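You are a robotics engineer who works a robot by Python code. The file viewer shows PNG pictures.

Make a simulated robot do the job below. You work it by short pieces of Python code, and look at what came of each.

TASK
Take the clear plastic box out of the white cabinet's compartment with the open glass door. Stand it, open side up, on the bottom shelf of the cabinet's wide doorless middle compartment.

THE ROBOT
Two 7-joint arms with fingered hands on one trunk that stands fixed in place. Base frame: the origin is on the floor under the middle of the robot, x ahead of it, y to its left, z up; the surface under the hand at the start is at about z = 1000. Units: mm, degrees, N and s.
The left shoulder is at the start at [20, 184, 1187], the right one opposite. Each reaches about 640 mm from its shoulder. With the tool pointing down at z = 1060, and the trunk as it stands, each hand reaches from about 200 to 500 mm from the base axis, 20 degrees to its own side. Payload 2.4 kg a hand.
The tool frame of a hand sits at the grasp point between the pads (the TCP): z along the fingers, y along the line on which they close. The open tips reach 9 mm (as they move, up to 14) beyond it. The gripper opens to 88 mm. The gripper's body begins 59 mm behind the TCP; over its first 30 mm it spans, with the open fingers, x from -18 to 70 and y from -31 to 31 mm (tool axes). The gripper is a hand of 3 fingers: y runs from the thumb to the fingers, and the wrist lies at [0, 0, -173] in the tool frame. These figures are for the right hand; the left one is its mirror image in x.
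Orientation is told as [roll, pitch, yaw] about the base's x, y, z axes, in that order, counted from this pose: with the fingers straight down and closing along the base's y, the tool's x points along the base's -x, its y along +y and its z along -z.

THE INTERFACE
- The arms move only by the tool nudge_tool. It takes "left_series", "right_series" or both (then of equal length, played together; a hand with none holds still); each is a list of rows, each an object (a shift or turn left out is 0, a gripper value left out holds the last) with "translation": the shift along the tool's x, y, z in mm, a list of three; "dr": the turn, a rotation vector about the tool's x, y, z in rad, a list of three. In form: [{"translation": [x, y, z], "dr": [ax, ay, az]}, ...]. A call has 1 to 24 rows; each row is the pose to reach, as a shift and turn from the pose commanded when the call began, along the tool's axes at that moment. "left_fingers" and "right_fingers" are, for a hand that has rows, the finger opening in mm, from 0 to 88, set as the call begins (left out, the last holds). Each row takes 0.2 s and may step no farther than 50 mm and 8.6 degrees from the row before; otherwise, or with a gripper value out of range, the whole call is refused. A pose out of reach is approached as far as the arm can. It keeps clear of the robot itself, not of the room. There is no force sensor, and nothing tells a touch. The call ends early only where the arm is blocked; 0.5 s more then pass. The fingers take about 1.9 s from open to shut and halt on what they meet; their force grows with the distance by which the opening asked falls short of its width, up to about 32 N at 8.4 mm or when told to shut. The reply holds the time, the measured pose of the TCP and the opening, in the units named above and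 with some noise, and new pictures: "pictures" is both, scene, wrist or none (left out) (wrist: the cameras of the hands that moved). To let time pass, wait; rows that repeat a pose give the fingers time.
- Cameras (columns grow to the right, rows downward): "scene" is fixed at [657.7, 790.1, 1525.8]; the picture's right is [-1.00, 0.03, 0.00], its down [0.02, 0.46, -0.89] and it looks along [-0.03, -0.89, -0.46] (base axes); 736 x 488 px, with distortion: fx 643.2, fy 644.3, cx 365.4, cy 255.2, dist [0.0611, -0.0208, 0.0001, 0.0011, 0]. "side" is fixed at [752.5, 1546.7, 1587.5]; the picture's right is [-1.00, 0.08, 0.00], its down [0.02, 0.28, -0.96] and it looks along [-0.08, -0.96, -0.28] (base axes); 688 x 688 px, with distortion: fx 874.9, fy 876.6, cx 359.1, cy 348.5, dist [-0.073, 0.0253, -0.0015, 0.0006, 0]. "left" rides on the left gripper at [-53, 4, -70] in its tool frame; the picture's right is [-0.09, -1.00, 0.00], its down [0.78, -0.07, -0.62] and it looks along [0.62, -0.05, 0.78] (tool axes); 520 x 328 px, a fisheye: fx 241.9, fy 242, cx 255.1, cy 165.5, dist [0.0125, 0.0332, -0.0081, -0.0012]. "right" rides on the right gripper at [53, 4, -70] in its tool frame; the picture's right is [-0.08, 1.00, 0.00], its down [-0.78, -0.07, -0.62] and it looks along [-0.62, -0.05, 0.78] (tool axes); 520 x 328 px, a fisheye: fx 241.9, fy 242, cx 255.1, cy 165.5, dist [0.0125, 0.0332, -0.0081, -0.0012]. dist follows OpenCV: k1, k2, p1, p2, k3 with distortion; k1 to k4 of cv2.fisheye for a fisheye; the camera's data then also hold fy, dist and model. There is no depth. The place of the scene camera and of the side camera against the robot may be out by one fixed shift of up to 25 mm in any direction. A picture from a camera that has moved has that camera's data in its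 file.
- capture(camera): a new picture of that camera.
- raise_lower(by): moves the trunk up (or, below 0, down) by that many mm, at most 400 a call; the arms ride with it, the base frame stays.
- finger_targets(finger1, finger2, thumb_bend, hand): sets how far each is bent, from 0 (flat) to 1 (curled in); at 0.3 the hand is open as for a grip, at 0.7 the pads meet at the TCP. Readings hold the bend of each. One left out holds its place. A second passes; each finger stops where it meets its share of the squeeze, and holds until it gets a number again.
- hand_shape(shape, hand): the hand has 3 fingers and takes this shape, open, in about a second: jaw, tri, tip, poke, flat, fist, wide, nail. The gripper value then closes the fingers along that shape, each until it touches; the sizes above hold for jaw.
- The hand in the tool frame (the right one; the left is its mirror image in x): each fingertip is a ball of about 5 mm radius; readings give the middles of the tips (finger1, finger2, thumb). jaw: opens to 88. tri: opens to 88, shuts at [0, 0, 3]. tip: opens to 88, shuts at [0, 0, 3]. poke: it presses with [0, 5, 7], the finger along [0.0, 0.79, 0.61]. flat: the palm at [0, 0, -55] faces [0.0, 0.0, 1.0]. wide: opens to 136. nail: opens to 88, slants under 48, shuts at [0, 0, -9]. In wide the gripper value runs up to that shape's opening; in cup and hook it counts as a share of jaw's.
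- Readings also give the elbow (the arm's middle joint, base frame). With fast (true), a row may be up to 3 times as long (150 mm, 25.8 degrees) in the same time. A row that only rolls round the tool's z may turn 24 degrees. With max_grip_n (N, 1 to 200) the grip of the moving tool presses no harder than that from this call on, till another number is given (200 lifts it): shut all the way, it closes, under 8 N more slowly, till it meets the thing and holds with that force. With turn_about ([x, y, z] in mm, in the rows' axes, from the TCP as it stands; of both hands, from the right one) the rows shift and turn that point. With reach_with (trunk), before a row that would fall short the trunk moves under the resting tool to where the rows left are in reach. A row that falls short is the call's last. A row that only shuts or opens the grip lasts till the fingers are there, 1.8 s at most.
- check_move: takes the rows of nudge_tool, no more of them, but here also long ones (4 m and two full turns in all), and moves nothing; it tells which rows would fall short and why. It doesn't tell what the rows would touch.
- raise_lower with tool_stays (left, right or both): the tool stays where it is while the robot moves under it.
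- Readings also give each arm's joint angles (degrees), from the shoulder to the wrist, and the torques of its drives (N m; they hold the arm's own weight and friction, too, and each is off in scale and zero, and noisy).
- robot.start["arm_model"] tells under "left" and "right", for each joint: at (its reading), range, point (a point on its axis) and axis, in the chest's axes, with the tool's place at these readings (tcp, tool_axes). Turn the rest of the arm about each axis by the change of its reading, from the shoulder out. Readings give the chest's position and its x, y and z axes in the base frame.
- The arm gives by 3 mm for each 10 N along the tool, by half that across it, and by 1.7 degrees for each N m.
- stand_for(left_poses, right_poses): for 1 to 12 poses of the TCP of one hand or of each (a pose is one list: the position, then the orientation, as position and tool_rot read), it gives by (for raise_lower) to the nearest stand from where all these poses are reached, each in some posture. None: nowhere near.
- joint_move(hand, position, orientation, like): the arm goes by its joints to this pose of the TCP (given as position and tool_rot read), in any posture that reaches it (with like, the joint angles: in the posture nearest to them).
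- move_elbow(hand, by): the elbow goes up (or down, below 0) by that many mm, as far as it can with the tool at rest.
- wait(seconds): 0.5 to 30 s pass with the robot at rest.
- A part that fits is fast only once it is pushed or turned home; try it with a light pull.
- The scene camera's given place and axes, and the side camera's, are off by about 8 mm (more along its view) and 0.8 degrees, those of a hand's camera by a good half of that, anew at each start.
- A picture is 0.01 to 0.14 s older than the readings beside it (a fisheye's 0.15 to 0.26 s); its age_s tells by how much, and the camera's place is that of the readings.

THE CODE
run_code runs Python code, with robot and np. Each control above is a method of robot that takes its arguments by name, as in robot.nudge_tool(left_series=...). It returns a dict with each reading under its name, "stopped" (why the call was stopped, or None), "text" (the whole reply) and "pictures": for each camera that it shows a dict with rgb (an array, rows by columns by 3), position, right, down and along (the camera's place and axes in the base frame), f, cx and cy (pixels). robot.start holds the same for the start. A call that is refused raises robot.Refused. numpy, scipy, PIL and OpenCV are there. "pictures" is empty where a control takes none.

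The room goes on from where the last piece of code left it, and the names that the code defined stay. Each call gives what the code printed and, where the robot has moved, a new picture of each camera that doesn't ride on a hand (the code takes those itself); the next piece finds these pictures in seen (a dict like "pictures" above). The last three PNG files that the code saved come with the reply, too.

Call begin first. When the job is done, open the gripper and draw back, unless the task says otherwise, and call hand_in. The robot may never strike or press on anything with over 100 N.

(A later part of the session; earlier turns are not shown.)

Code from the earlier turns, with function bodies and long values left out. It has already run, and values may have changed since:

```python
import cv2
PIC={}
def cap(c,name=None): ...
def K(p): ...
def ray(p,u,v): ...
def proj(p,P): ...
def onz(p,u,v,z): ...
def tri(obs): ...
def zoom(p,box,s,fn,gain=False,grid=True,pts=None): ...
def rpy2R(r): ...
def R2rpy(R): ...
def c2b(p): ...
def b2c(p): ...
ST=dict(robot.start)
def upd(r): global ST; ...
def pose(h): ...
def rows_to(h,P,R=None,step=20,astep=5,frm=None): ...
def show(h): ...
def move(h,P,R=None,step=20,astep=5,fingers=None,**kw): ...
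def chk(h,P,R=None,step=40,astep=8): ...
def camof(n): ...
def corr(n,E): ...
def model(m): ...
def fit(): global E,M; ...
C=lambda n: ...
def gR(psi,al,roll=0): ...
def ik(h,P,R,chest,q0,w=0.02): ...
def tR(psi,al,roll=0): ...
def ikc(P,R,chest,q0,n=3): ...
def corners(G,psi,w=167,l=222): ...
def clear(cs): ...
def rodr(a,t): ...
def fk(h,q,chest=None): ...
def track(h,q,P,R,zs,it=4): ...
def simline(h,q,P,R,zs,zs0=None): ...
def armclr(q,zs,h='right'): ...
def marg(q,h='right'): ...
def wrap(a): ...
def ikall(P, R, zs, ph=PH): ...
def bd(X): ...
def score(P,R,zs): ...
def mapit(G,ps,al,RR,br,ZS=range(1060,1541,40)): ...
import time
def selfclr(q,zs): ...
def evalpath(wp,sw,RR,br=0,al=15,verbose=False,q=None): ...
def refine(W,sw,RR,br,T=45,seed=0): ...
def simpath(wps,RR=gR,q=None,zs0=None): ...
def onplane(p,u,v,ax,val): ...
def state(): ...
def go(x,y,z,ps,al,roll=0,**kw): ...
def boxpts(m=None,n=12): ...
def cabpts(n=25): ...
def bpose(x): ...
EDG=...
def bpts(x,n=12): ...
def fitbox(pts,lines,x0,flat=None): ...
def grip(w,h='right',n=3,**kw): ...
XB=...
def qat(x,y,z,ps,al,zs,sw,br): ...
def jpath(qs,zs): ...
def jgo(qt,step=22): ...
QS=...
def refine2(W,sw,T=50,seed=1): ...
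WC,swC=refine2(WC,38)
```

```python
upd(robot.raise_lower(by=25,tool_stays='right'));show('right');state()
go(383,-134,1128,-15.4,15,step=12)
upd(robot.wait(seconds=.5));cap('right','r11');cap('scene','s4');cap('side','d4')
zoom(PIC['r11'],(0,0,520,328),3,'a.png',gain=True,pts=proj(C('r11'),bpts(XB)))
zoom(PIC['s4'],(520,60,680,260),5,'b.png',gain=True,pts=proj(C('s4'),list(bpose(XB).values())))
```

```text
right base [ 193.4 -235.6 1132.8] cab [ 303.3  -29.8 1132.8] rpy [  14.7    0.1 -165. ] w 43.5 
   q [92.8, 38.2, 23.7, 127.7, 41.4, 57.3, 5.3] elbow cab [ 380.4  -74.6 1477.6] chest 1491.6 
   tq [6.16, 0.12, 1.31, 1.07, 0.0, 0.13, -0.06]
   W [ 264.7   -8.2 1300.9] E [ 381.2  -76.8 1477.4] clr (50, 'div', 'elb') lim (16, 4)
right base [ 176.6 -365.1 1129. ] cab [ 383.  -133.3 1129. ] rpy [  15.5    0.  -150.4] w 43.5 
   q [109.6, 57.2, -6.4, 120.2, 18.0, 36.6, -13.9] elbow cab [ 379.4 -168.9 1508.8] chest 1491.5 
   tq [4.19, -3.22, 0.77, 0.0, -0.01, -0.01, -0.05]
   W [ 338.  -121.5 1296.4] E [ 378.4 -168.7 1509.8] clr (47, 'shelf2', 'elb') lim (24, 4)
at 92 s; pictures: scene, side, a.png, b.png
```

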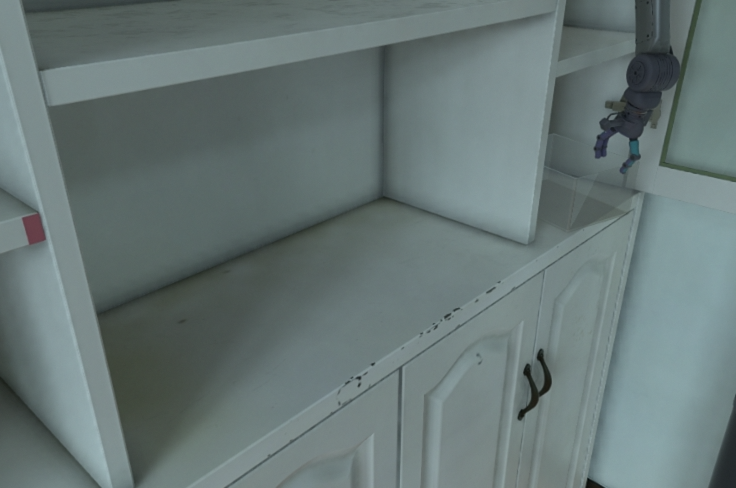

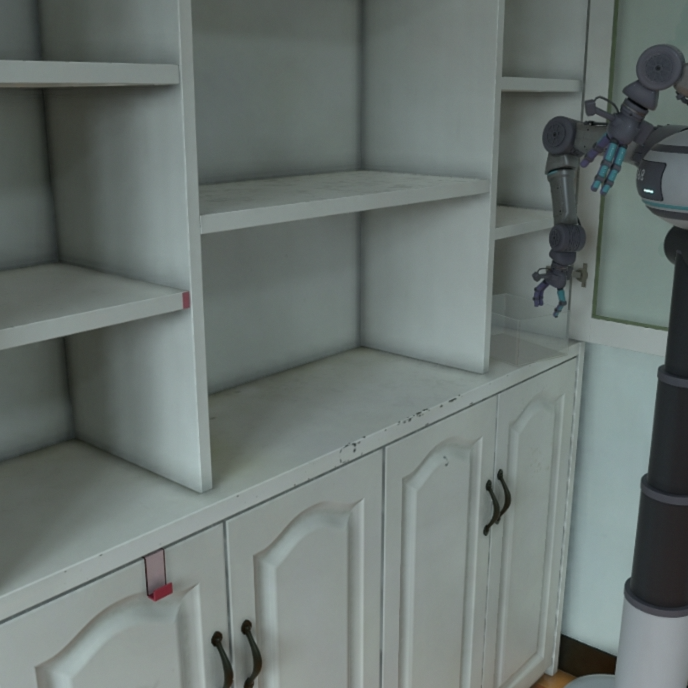

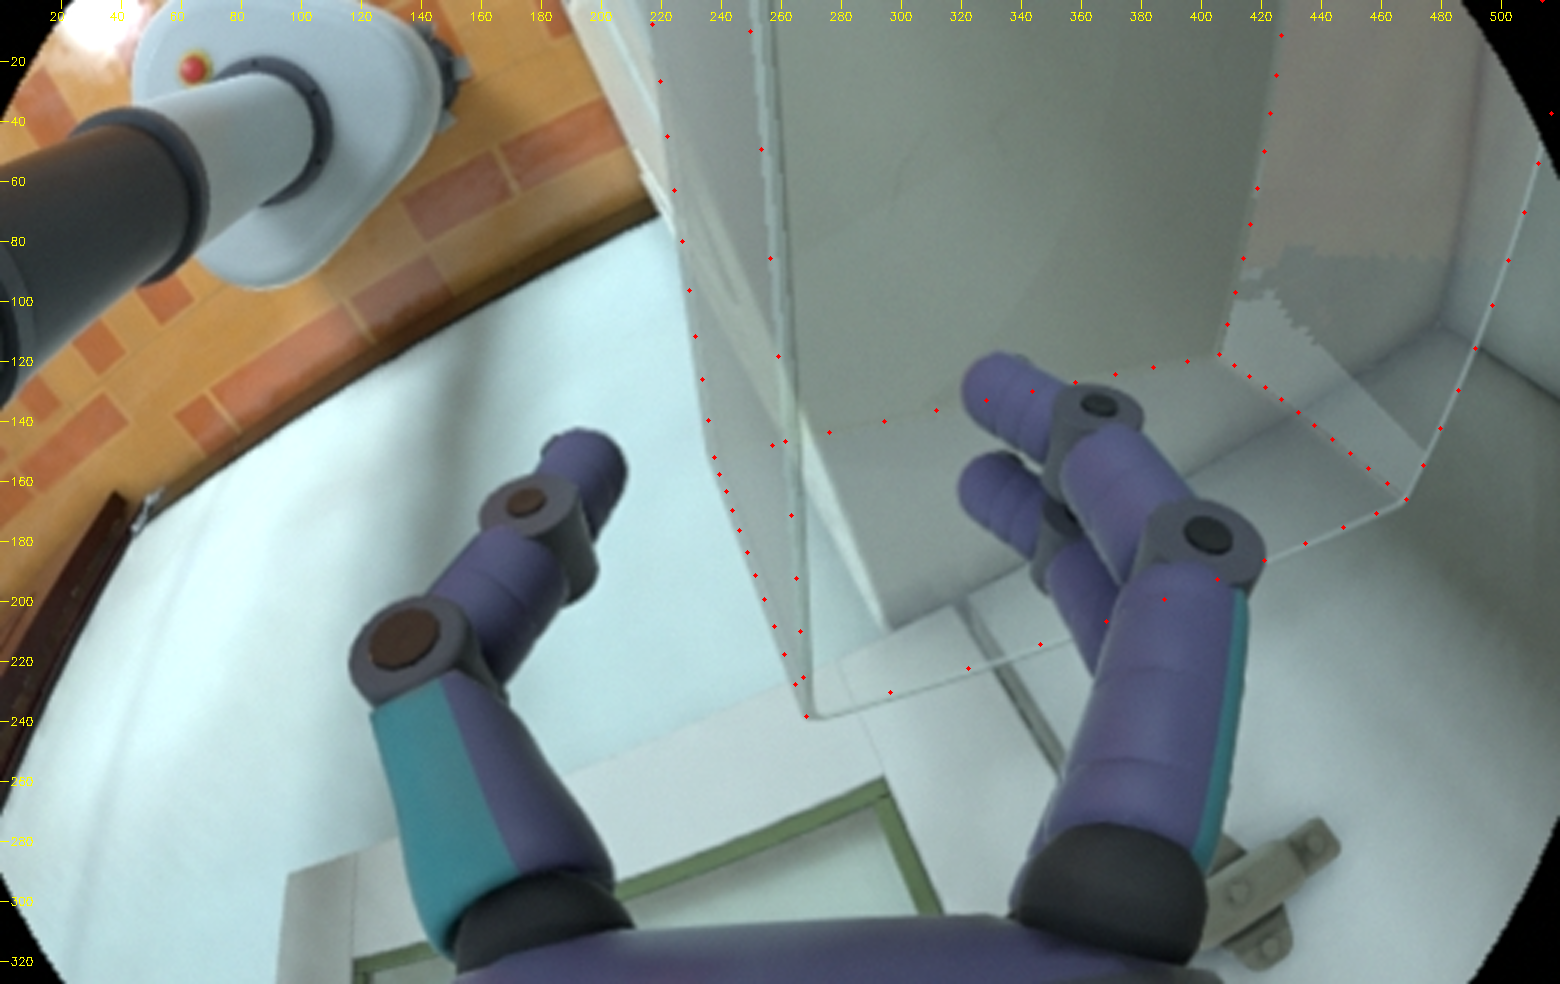

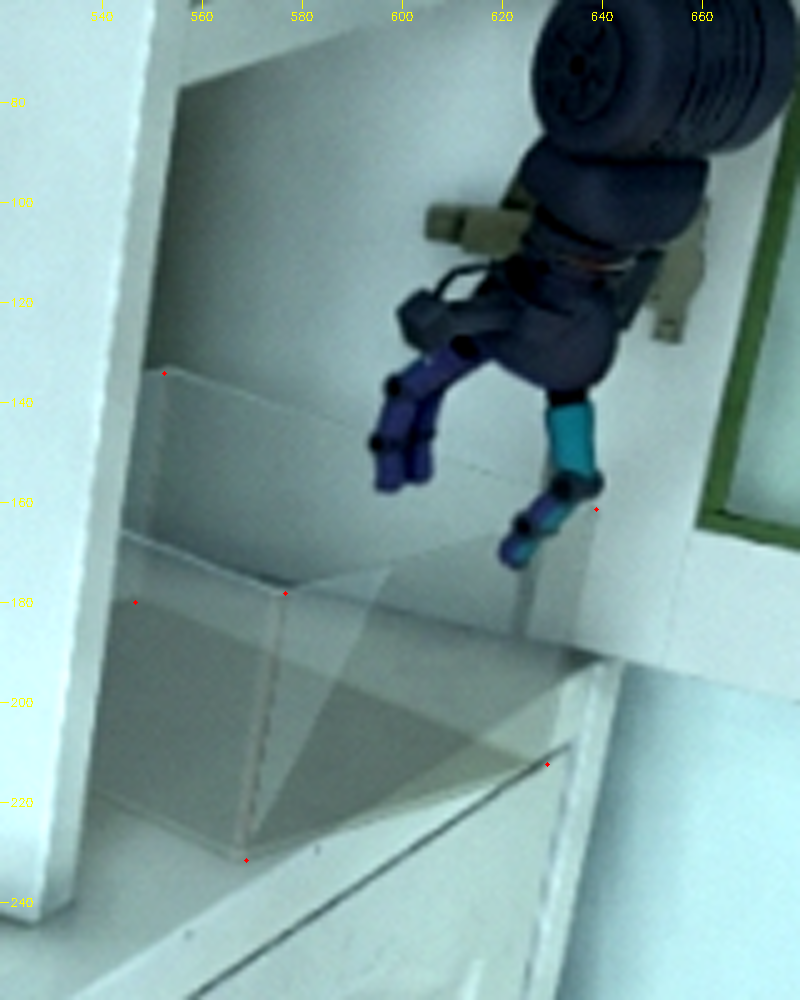

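```python
go(390.5,-135.5,1100,-15.4,15,step=8)
go(390.5,-135.5,1065,-15.4,15,step=6)
grip(16)
cap('right','r12');cap('scene','s5')
zoom(PIC['r12'],(0,0,520,328),3,'a.png',gain=True,pts=proj(C('r12'),bpts(XB)))
zoom(PIC['s5'],(520,80,680,260),5,'b.png',gain=True,pts=proj(C('s5'),list(bpose(XB).values())))
```

```text
right base [ 180.3 -372.2 1100.3] cab [ 390.7 -135.7 1100.3] rpy [  14.8    0.  -150.4] w 43.5 
   q [97.9, 56.7, 1.7, 111.2, 17.0, 32.9, -12.6] elbow cab [ 378.3 -164.6 1486.1] chest 1491.5 
   tq [4.57, -1.25, 0.76, -0.06, -0.06, 0.01, -0.06]
   W [ 348.4 -123.8 1267.3] E [ 380.3 -162.4 1483.9] clr (40, 'shelf', 'fore') lim (33, 4)
right base [ 179.6 -374.3 1063.7] cab [ 391.7 -137.7 1063.7] rpy [  14.7   -0.2 -150.4] w 43.5 
   q [83.9, 54.7, 11.0, 102.0, 14.2, 31.2, -8.8] elbow cab [ 380.2 -154.6 1451.2] chest 1491.5 
   tq [4.46, 0.49, 0.84, 0.09, -0.08, 0.06, -0.02]
   W [ 349.1 -125.5 1232.5] E [ 378.4 -154.2 1451. ] clr (32, 'shelf', 'fore') lim (42, 4)
w 16.0 [[8.6, 13.8, 4.0], [-7.9, 12.6, 2.9], [0.5, -14.3, 2.7]] [0.62, 0.63, 0.63]
at 97 s; pictures: scene, side, a.png, b.png
```

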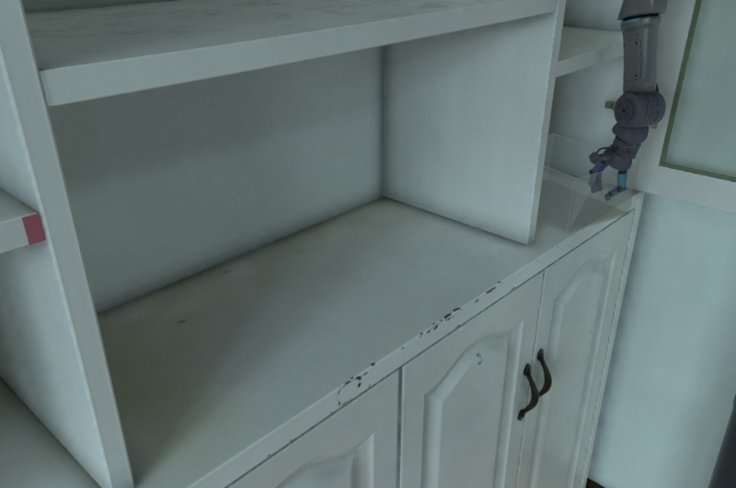

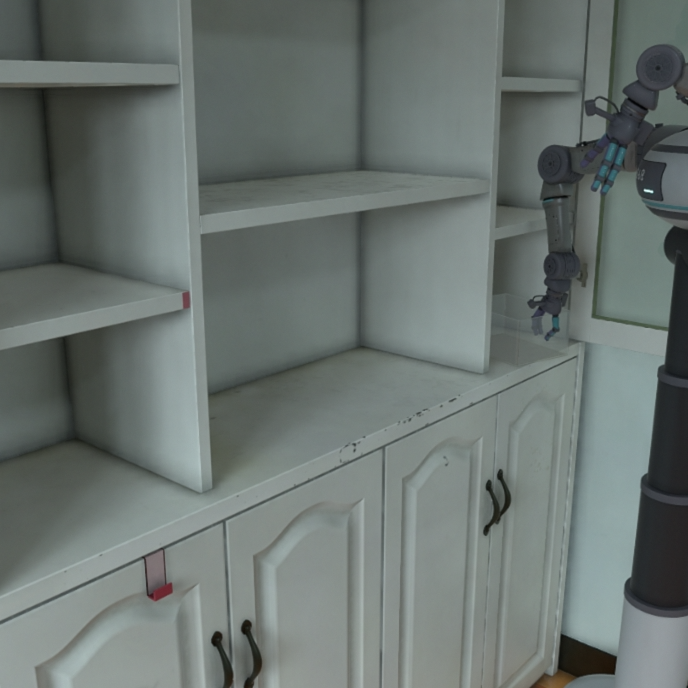

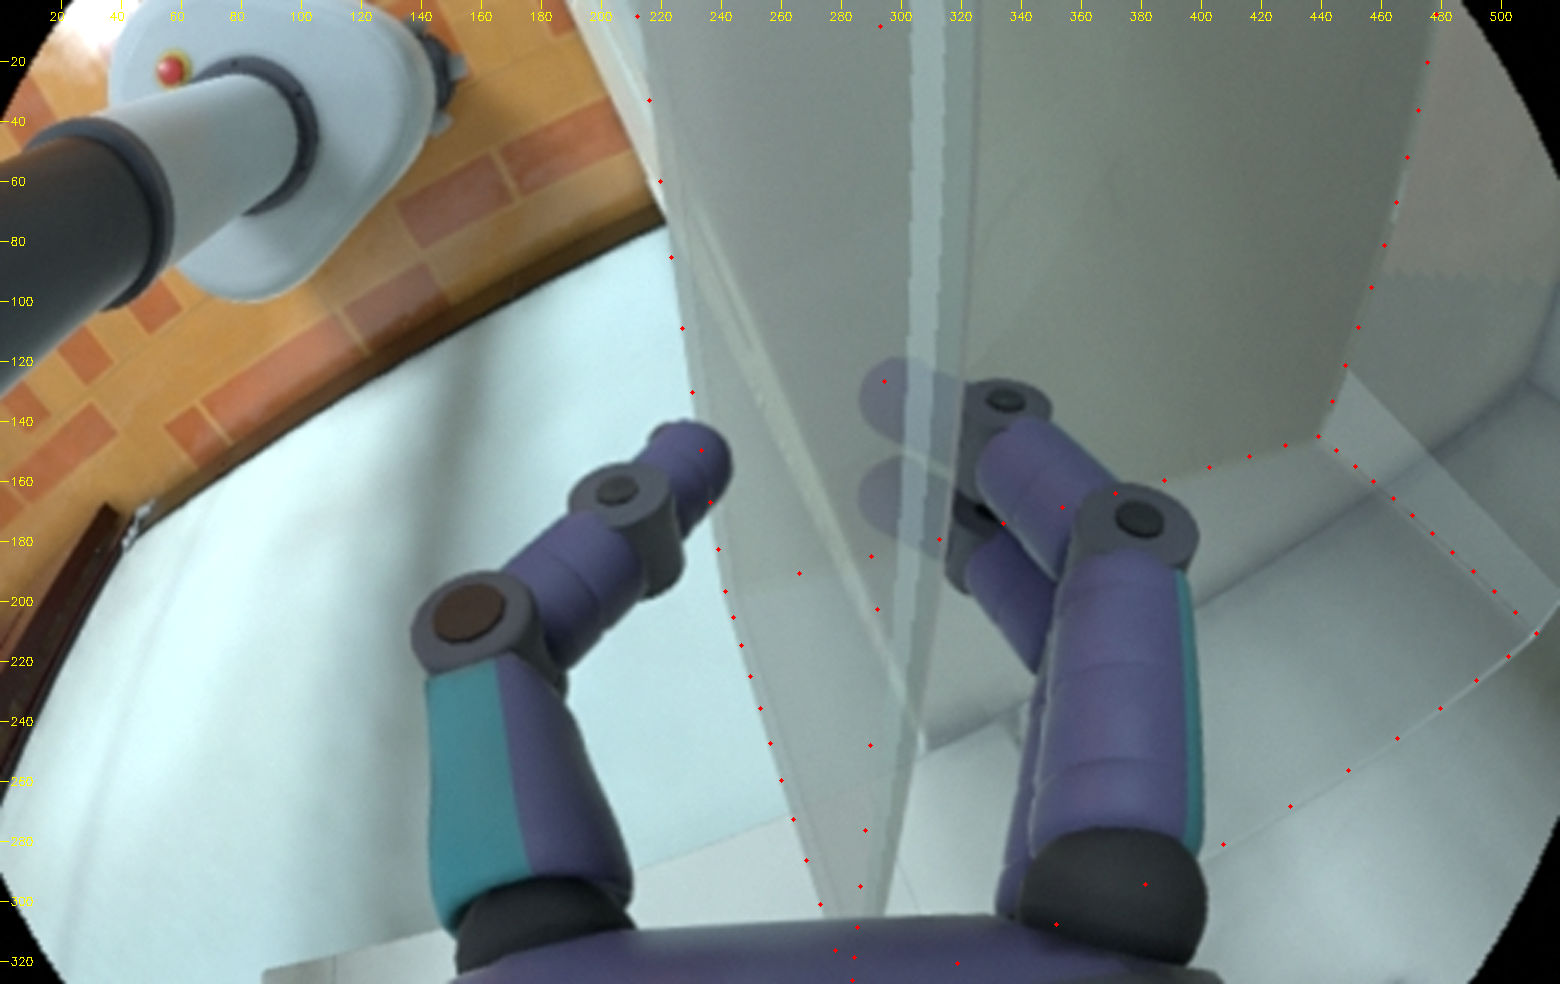

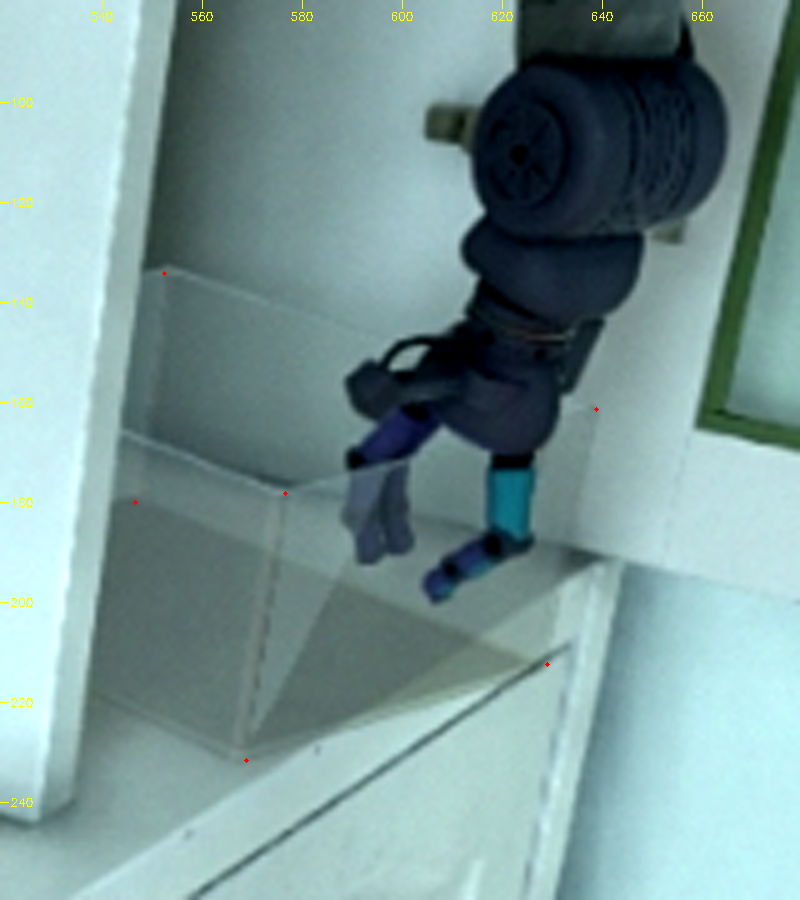

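```python
go(390.5,-135.5,1063,-15.4,21,step=4,astep=2)
def tqavg(n=4):
    return np.mean([upd(robot.wait(seconds=.5))['right_joint torques'] for _ in range(n)],0)
T0=tqavg();print(T0.round(2).tolist())
cap('right','r13')
grip(0);upd(robot.wait(seconds=1));show('right');print(ST['right_fingertips'])
cap('right','r14');cap('scene','s6')
zoom(PIC['r13'],(120,0,520,328),3,'a.png',gain=True)
zoom(PIC['r14'],(120,0,520,328),3,'b.png',gain=True,pts=proj(C('r14'),bpts(XB)))
zoom(PIC['s6'],(520,80,680,260),5,'c.png',gain=True,pts=proj(C('s6'),list(bpose(XB).values())))
```

```text
right base [ 181.  -369.7 1064.2] cab [ 389.4 -133.4 1064.2] rpy [  21.1    0.3 -150.6] w 16.0 
   q [79.9, 53.7, 14.6, 104.5, 11.5, 42.2, -5.5] elbow cab [ 377.2 -150.  1440.6] chest 1491.5 
   tq [3.86, 0.16, 0.98, 0.49, -0.12, 0.07, -0.05]
   W [ 329.1 -118.  1226.3] E [ 377.  -150.7 1441. ] clr (38, 'shelf', 'fore') lim (40, 4)
[4.22, 0.73, 0.82, 0.26, -0.07, 0.07, -0.03]
w 1.8 [[8.1, 2.3, 3.3], [-9.0, 3.1, 2.4], [0.5, -5.5, 0.5]] [0.72, 0.72, 0.69]
right base [ 179.2 -370.5 1065.3] cab [ 388.7 -135.3 1065.3] rpy [  20.5    0.3 -150.4] w 1.9 
   q [80.2, 54.0, 14.3, 104.5, 11.4, 41.5, -5.7] elbow cab [ 376.1 -150.8 1441.8] chest 1491.5 
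   tq [4.77, 0.7, 0.84, -0.05, -0.1, 0.45, -0.04]
[[8.1, 2.3, 3.3], [-7.2, 2.9, 3.2], [0.5, -5.5, 0.5]]
at 104 s; pictures: scene, side, a.png, b.png, c.png
```

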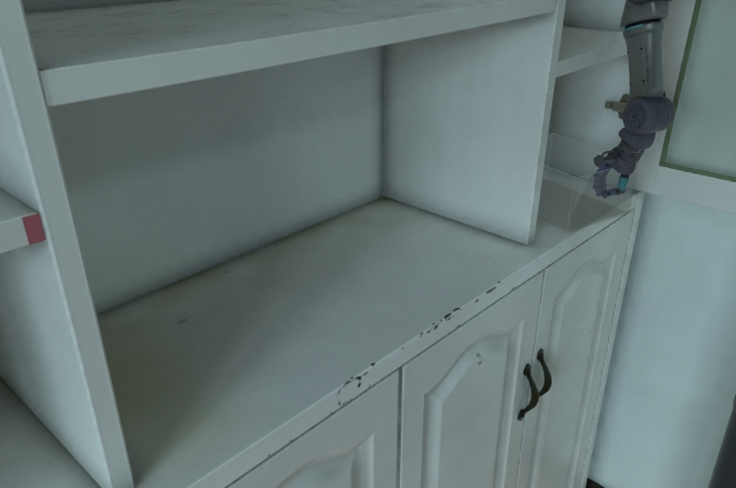

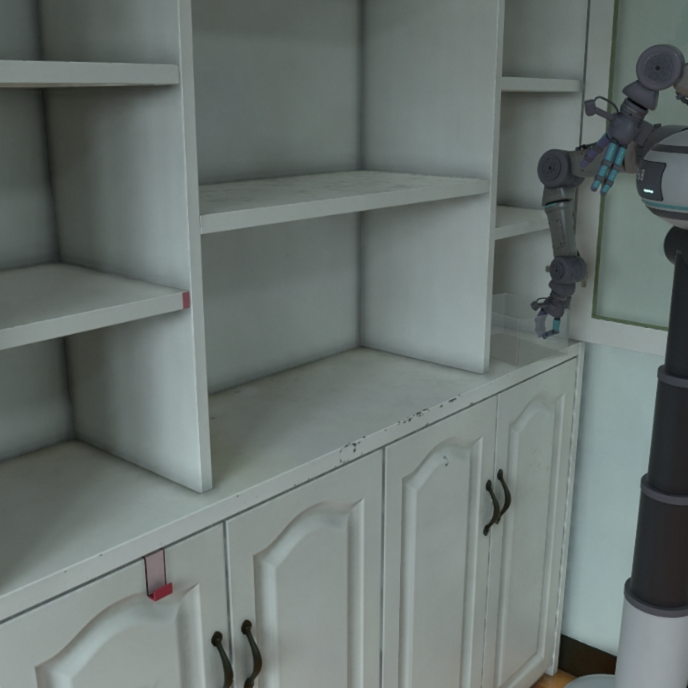

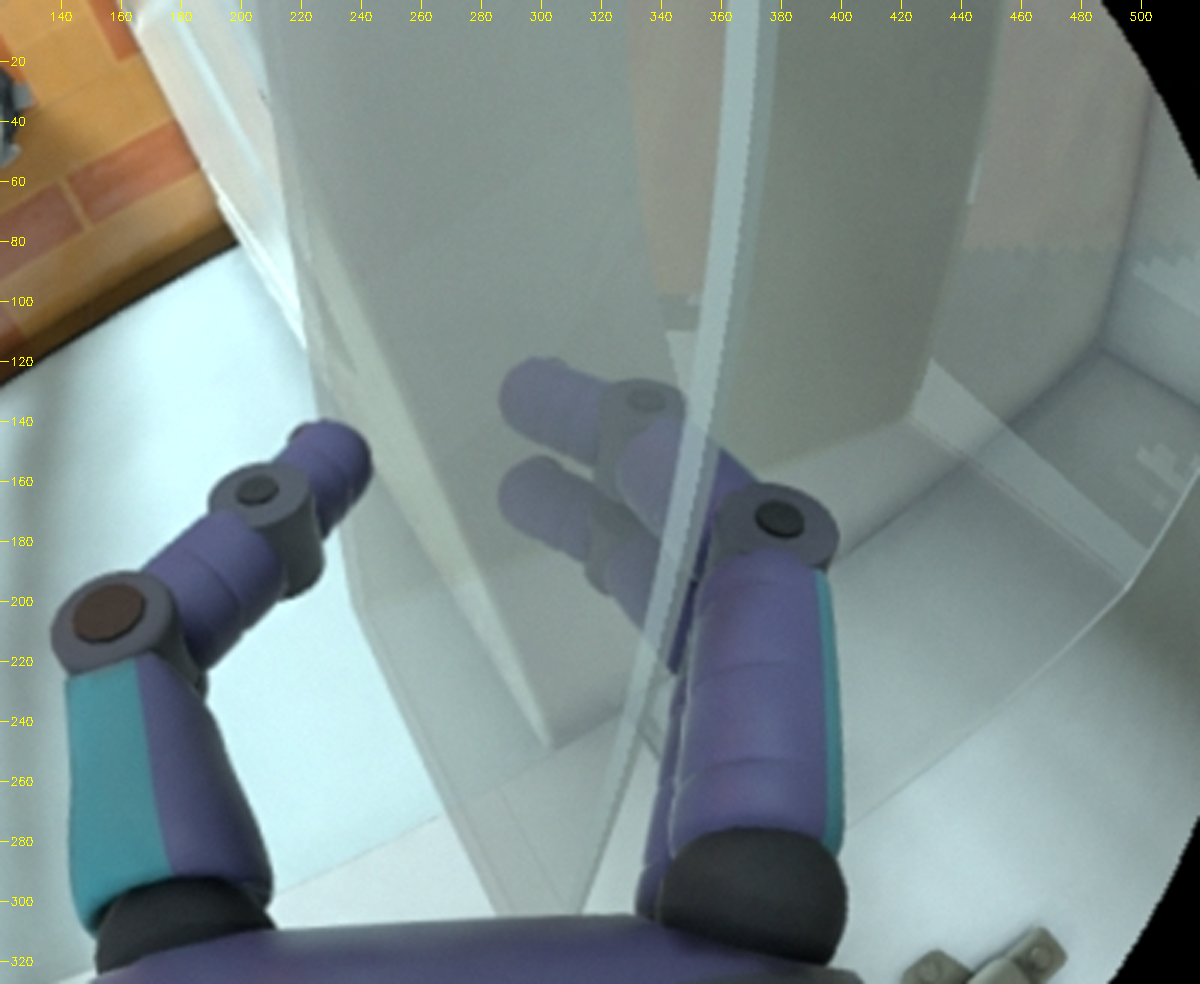

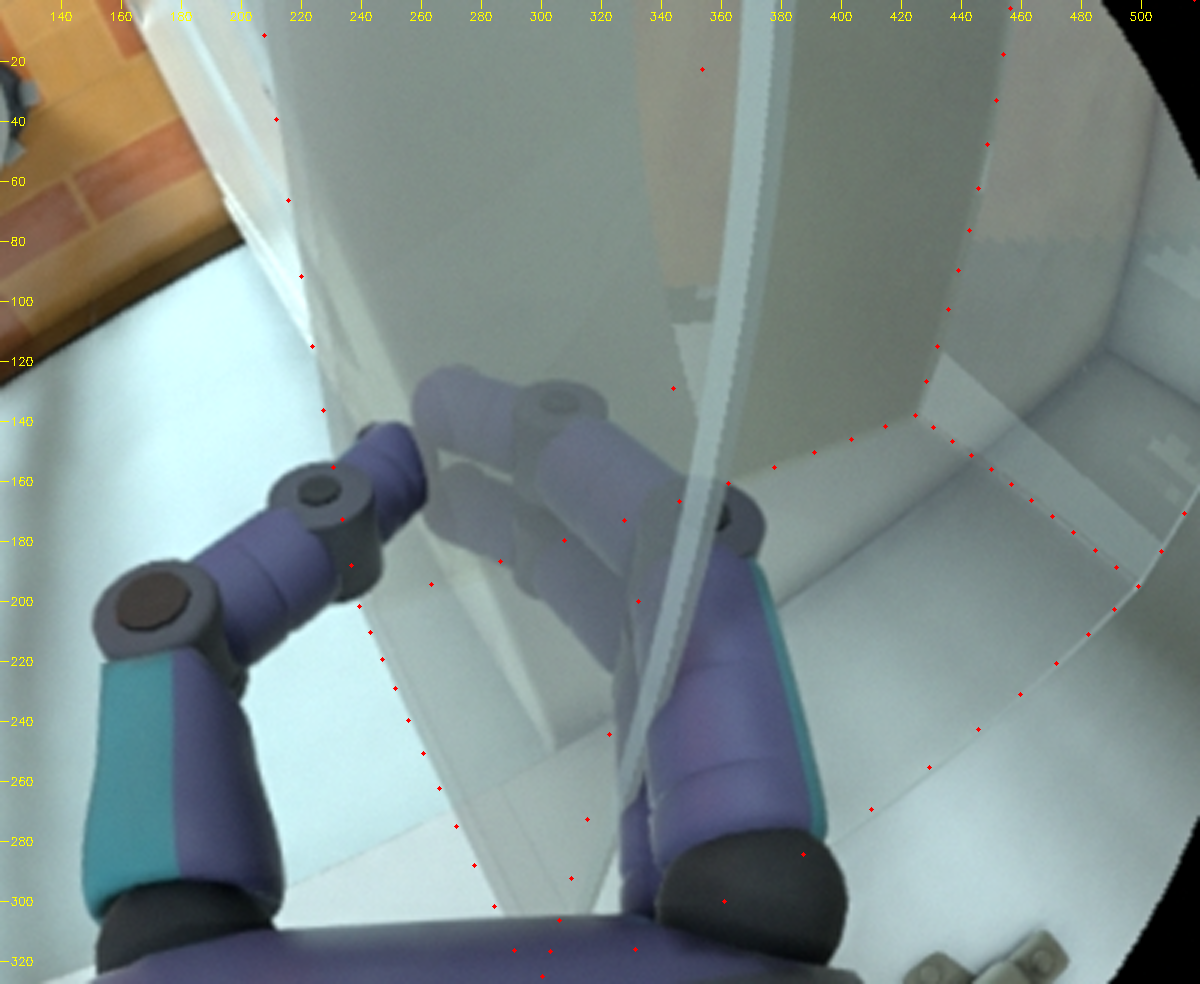

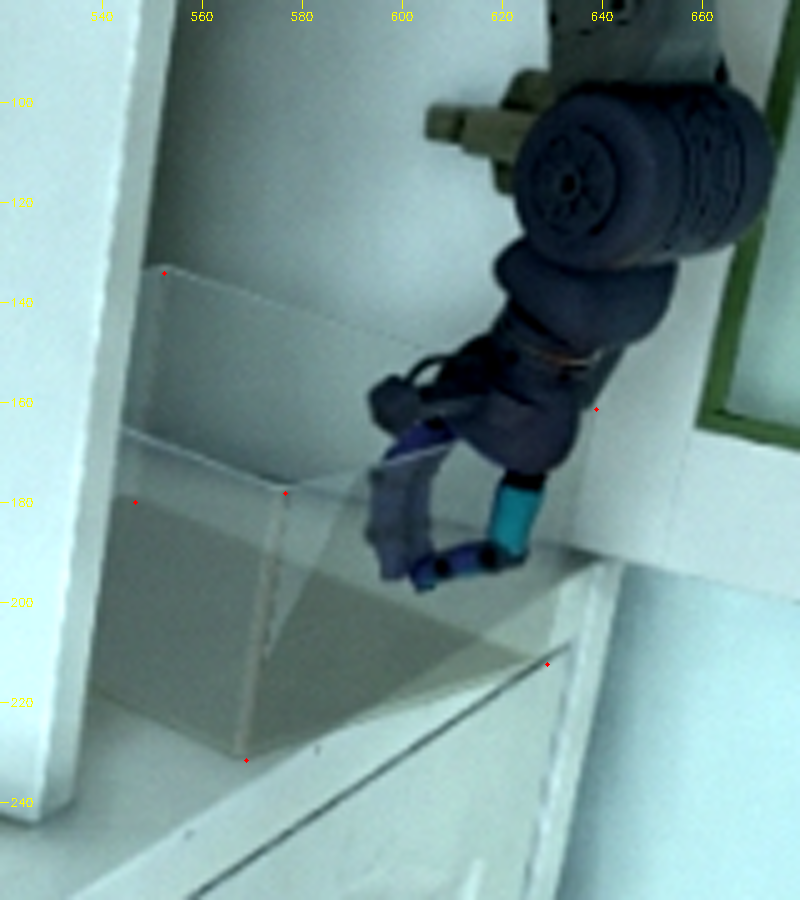

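```python
def toolrel(XBx,p,R):
    return {k:R.T@(v-p) for k,v in bpose(XBx).items()}
pG,RG=pose('right');XB[:2]+=[1.0,-.3];BT=toolrel(XB,pG,RG)
def heldpts(n=12):
    p,R=pose('right');P={k:p+R@v for k,v in BT.items()};return np.array([P[a]+(P[b]-P[a])*t for a,b in EDG for t in np.linspace(0,1,n)]),P
def look(tag,sb=(500,80,700,280)):
    upd(robot.wait(seconds=.5));cap('right','r'+tag);cap('scene','s'+tag);cap('side','d'+tag);pts,P=heldpts()
    zoom(PIC['r'+tag],(120,0,520,328),2,'a.png',gain=True,pts=proj(C('r'+tag),pts))
    uv=proj(C('s'+tag),list(P.values()));x0,y0=np.maximum(uv.min(0)-40,0).astype(int);x1,y1=np.minimum(uv.max(0)+40,[736,488]).astype(int)
    zoom(PIC['s'+tag],(x0,y0,x1,y1),4,'b.png',gain=True,pts=uv)
    uv=proj(C('d'+tag),list(P.values()));x0,y0=np.maximum(uv.min(0)-40,0).astype(int);x1,y1=np.minimum(uv.max(0)+40,[688,688]).astype(int)
    zoom(PIC['d'+tag],(x0,y0,x1,y1),5,'c.png',gain=True,pts=uv)
    print('w',ST['right_grip_width'],ST['right_fingertips'],ST['right_bend']);print({k:b2c(v).round().tolist() for k,v in P.items() if k[0]=='b'})
go(388.7,-135.3,1085,-15.4,20.8,step=3)
T1=tqavg();print(T1.round(2).tolist(),(T1-T0).round(2).tolist())
look('15')
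```

```text
right base [ 182.  -369.2 1084.8] cab [ 389.8 -132.4 1084.8] rpy [  21.1    0.3 -150.4] w 1.9 
   q [85.7, 56.9, 12.5, 109.4, 13.2, 44.0, -9.9] elbow cab [ 378.4 -160.8 1458.8] chest 1494.9 
   tq [4.9, 0.56, 0.87, -0.07, -0.11, 0.48, -0.04]
   W [ 328.7 -117.  1247.2] E [ 377.9 -161.7 1459.4] clr (46, 'shelf', 'fore') lim (35, 4)
[4.72, 0.06, 1.02, -0.0, -0.12, 0.46, -0.04] [0.51, -0.66, 0.21, -0.26, -0.04, 0.38, -0.02]
w 1.8 [[7.9, 2.0, 3.8], [-8.8, 1.9, 2.4], [0.5, -5.5, 0.5]] [0.72, 0.72, 0.69]
{'bFR': [370.0, -213.0, 1022.0], 'bFL': [414.0, -52.0, 1021.0], 'bBR': [585.0, -273.0, 1025.0], 'bBL': [630.0, -112.0, 1024.0]}
at 108 s; pictures: scene, side, a.png, b.png, c.png
```

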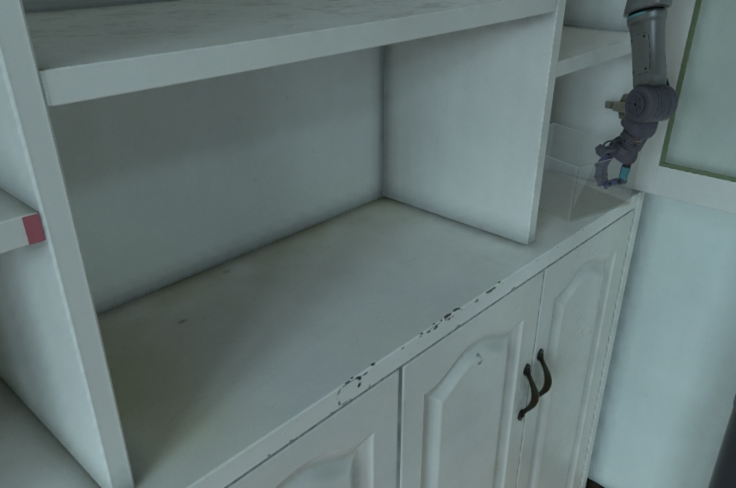

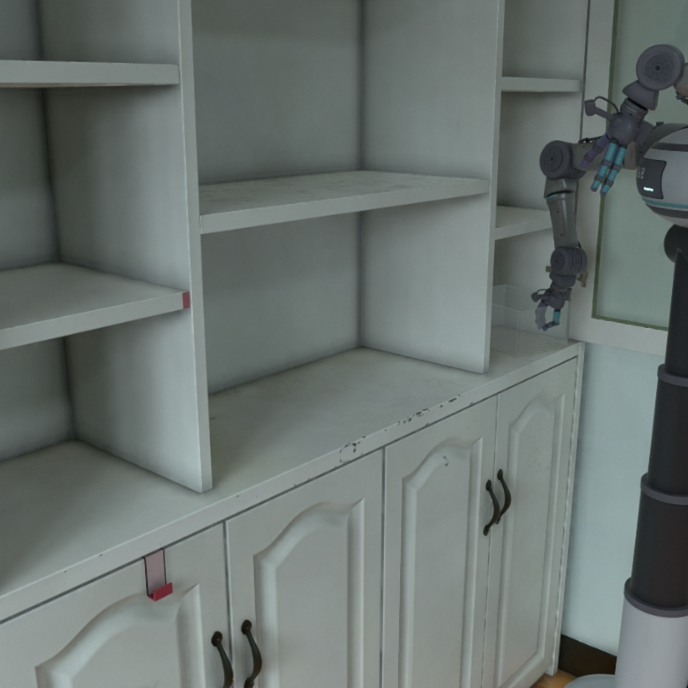

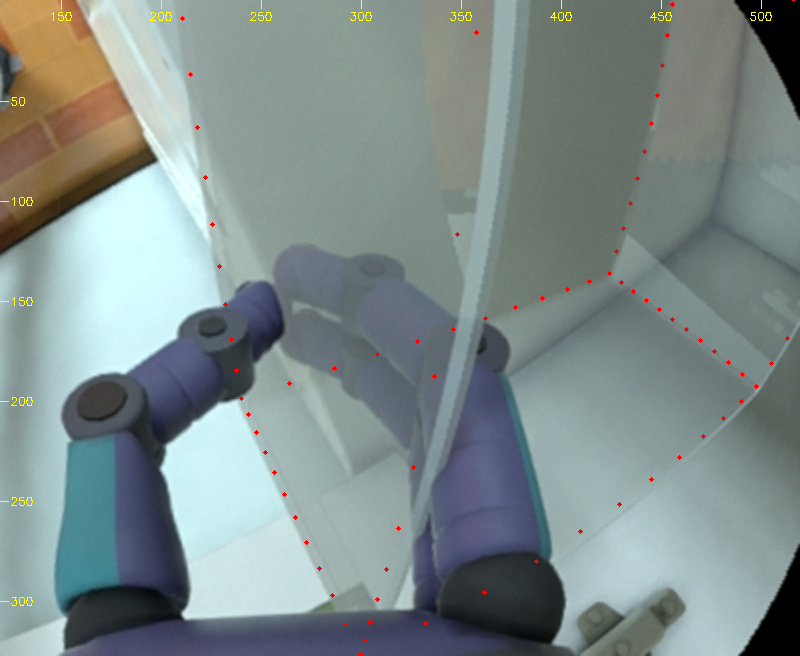

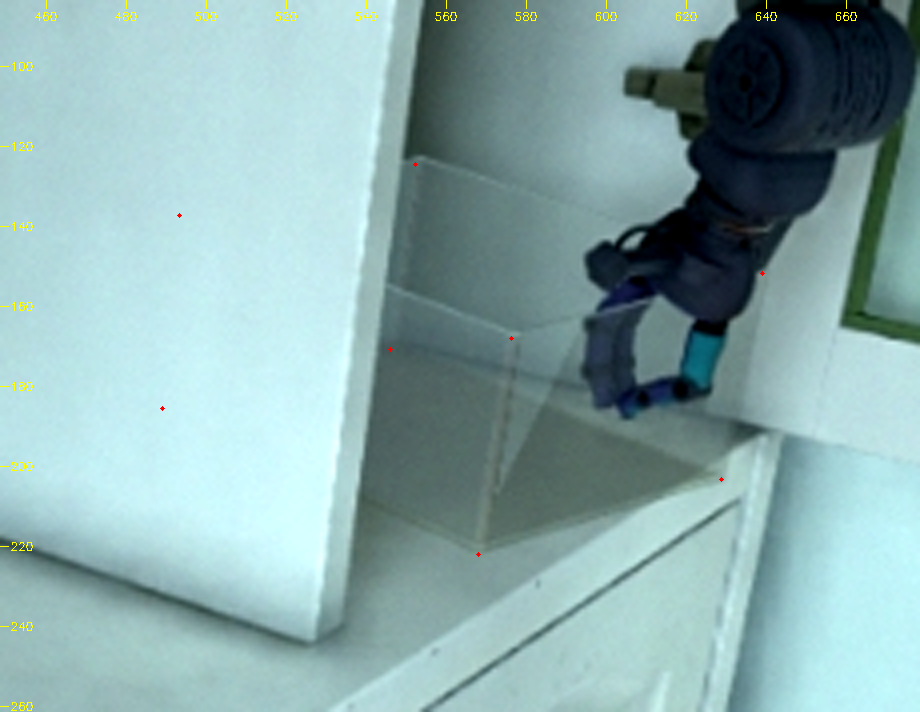

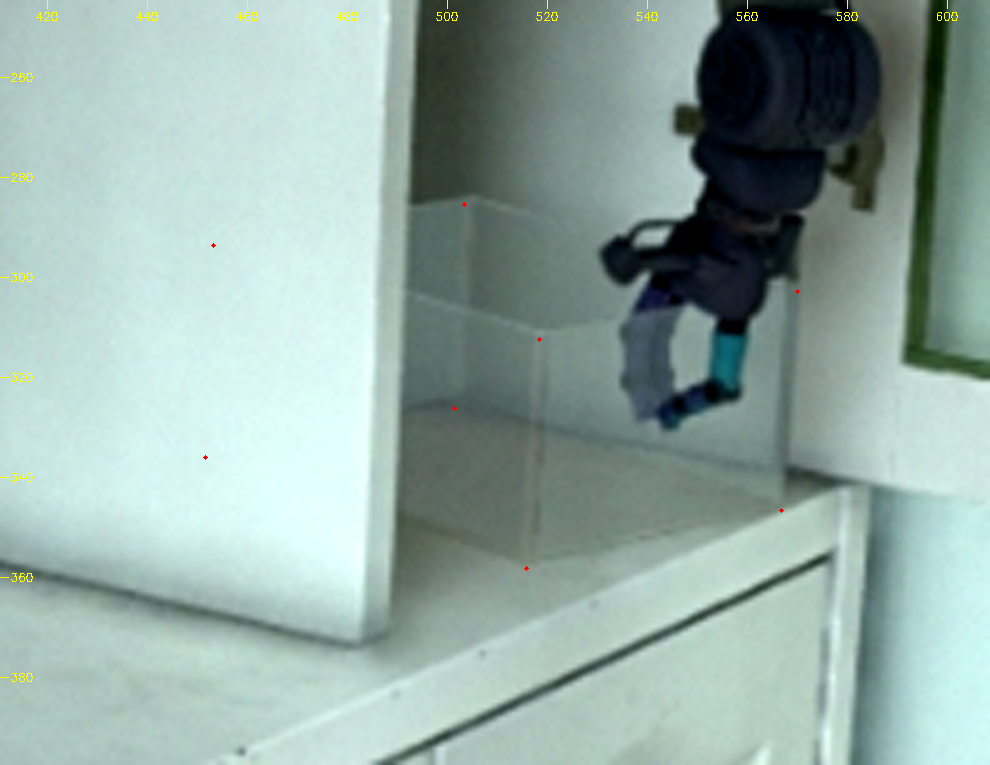

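```python
upd(robot.wait(seconds=6));cap('right','r16')
a,b=PIC['r15']['rgb'].astype(float),PIC['r16']['rgb'].astype(float)
for v in(20,60,200):
    f=lambda im:(lambda g:330+np.argmax(np.convolve(np.diff(g[330:400]),[1,1,1],'same')))(im[v-3:v+4].mean((0,2)));print(v,f(a),f(b))
zoom(np.hstack([a[:,200:],b[:,200:]]),(0,0,640,328),2,'a.png',gain=True,grid=False)
def simcarry(wps,z=1092,al=21,q=None):
    q=np.array(ST['right_joint angles']) if q is None else q;p,R=pose('right');c=b2c(p);prev=np.array([c[0],c[1],ST['right_tool_rot'][2]%360-225,ST['chest position'][2]])
    for w in wps:
        w=np.array(w,float);n=int(max(np.linalg.norm(w[:2]-prev[:2])/12,abs(w[2]-prev[2])/3,abs(w[3]-prev[3])/15))+1;o=[]
        for i in range(1,n+1):
            x,y,ps,zs=prev+(w-prev)*i/n;q,e=track('right',q,c2b([x,y,z]),gR(ps,al),zs);cs=corners((x,y),ps,170,226)
            o.append((armclr(q,zs),marg(q),*clear(cs),round(-cv2.pointPolygonTest(cs.astype(np.float32),(0,0),True)-70),round(selfclr(q,zs)),round(e)))
        prev=w;print(w,q,'E',b2c(fk('right',q,zs)[2][3]),[min(x[k] for x in o) for k in range(6)],'err',max(x[6] for x in o))
    return q
Zs=ST['chest position'][2]
CP=[(335,-110,-20,Zs),(290,-25,-45,Zs),(240,70,-70,Zs),(205,150,-65,Zs),(200,185,-40,Zs),(205,200,-10,Zs),(300,220,3,Zs),(300,220,3,1420),(400,210,3,1420),(480,200,3,1420)]
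q=simcarry(CP)
```

```text
20 365 364
60 362 362
200 377 377
[ 335.  -110.   -20.  1494.9] [ 80.1  52.   18.9 119.7  17.   58.3  -2.5] E [ 378.1 -141.7 1444.2] [(51, 'shelf', 'fore'), (24, 4), 75, 70, 282, 189] err 0
[ 290.   -25.   -45.  1494.9] [ 73.5  35.3  39.5 114.   47.   67.8  12.2] E [ 367.3  -69.6 1417.7] [(52, 'div', 'elb'), (24, 4), 54, 77, 175, 155] err 0
[ 240.    70.   -70.  1494.9] [67.6 17.9 56.4 94.2 70.1 73.5 23.2] E [ 330.8   -4.2 1392.6] [(47, 'div', 'elb'), (32, 4), 54, 104, 95, 152] err 0
[ 205.   150.   -65.  1494.9] [64.6 -0.9 61.1 71.3 76.6 77.3 12.3] E [ 274.1   51.2 1381.2] [(66, 'div', 'elb'), (22, 2), 72, 182, 93, 118] err 0
[ 200.   185.   -40.  1494.9] [65.  -9.3 57.5 63.9 73.1 76.1 -8.9] E [ 246.1   71.2 1384. ] [(117, 'div', 'elb'), (14, 2), 27, 257, 98, 96] err 0
[ 205.   200.   -10.  1494.9] [ 68.3  -9.8  51.8  70.2  65.8  70.  -27.5] E [ 249.6   75.1 1394.4] [(134, 'div', 'elb'), (13, 2), 37, 325, 120, 95] err 0
[ 300.   220.     3.  1494.9] [ 71.4  -1.4  50.4  61.6  67.1  57.6 -54. ] E [ 281.9   58.2 1403.1] [(101, 'div', 'elb'), (14, 2), 39, 428, 165, 101] err 0
[ 300.  220.    3. 1420.] [ 85.2   4.7  54.   80.9  70.8  65.5 -50.1] E [ 311.4   53.1 1385. ] [(70, 'div', 'elb'), (23, 2), 95, 478, 263, 127] err 0
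[ 400.  210.    3. 1420.] [ 84.4  13.4  53.8  67.3  75.4  57.6 -71.4] E [ 335.1   25.  1381.5] [(49, 'div', 'elb'), (29, 2), 80, 468, 273, 146] err 0
[ 480.  200.    3. 1420.] [ 78.7  13.8  58.2  42.2  84.9  53.5 -98.1] E [ 332.1   21.5 1360. ] [(32, 'div', 'fore'), (37, 2), 68, 458, 364, 161] err 0
at 114 s; pictures: scene, side, a.png
```

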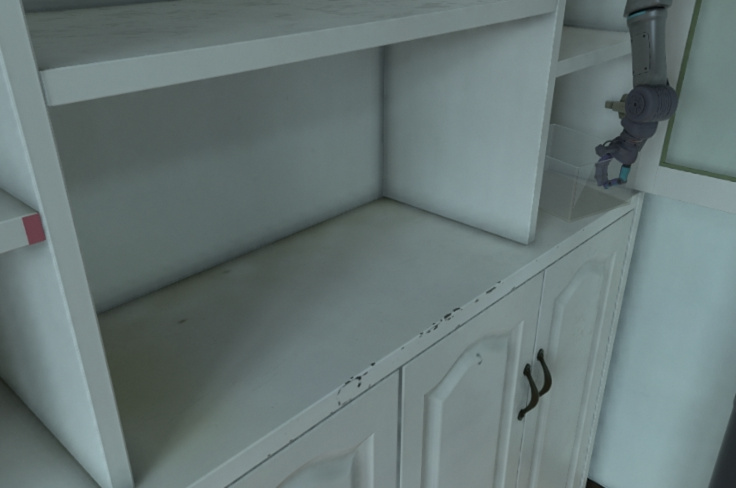

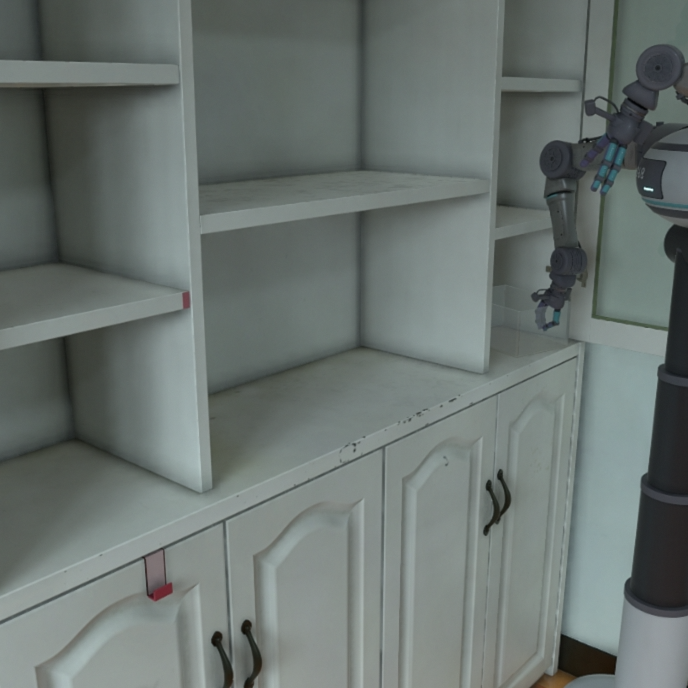

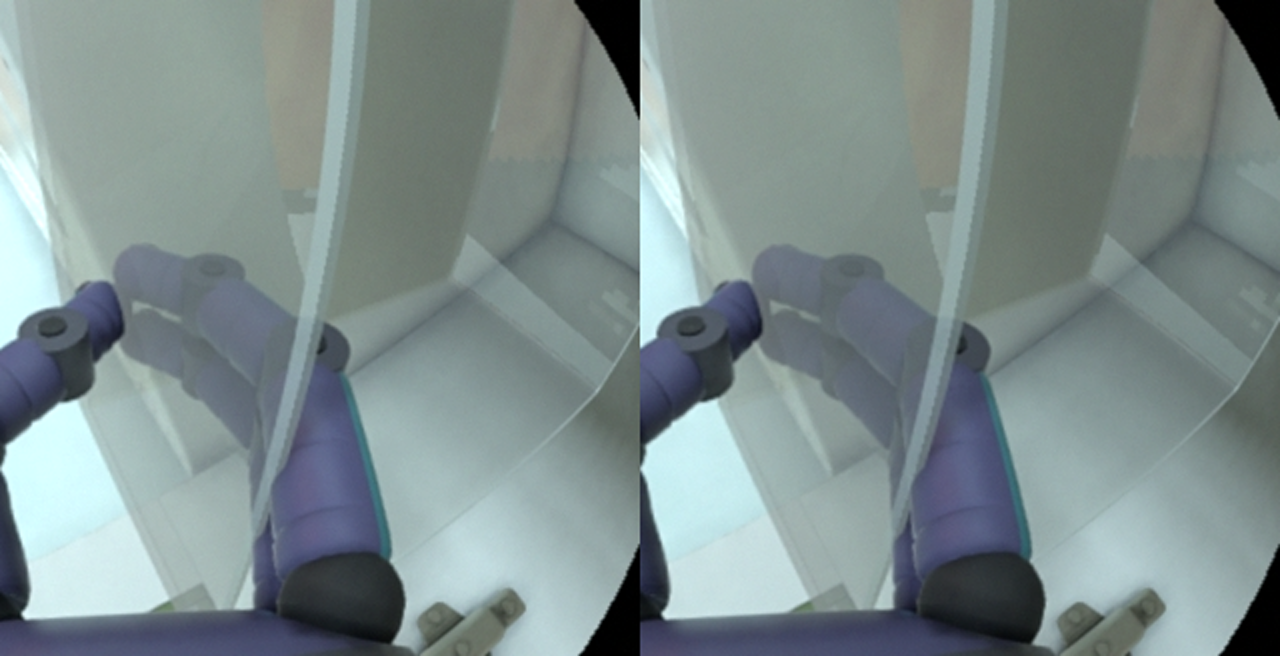

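```python
go(335,-110,1094,-20,21,step=7,astep=2)
go(290,-25,1094,-45,21,step=7,astep=2)
look('17')
```

```text
right base [ 158.5 -312.9 1092.4] cab [ 333.3 -109.2 1092.4] rpy [  21.2    0.  -154.7] w 1.9 
   q [80.2, 51.7, 18.7, 120.3, 16.8, 59.0, -2.0] elbow cab [ 379.9 -141.2 1443.9] chest 1494.9 
   tq [5.29, 1.33, 1.07, 0.6, -0.11, 0.43, -0.06]
   W [ 274.5  -88.4 1254.6] E [ 378.3 -140.4 1444.3] clr (62, 'shelf', 'fore') lim (24, 4)
right base [ 184.1 -224.  1095.1] cab [ 288.6  -28.2 1095.1] rpy [ 21.4  -0.3 179.8] w 1.8 
   q [74.6, 35.2, 38.7, 115.2, 47.6, 68.2, 13.0] elbow cab [ 365.6  -68.5 1418.1] chest 1494.9 
   tq [6.02, 1.1, 1.56, 0.95, -0.02, 0.45, -0.05]
   W [ 245.    18.1 1257.3] E [ 368.1  -68.5 1421. ] clr (51, 'div', 'elb') lim (29, 4)
w 1.8 [[8.4, 2.1, 2.0], [-8.8, 1.9, 2.4], [-0.4, -6.2, 2.5]] [0.72, 0.72, 0.68]
{'bFR': [231.0, -89.0, 1033.0], 'bFL': [349.0, 29.0, 1031.0], 'bBR': [389.0, -248.0, 1037.0], 'bBL': [507.0, -130.0, 1035.0]}
at 120 s; pictures: scene, side, a.png, b.png, c.png
```

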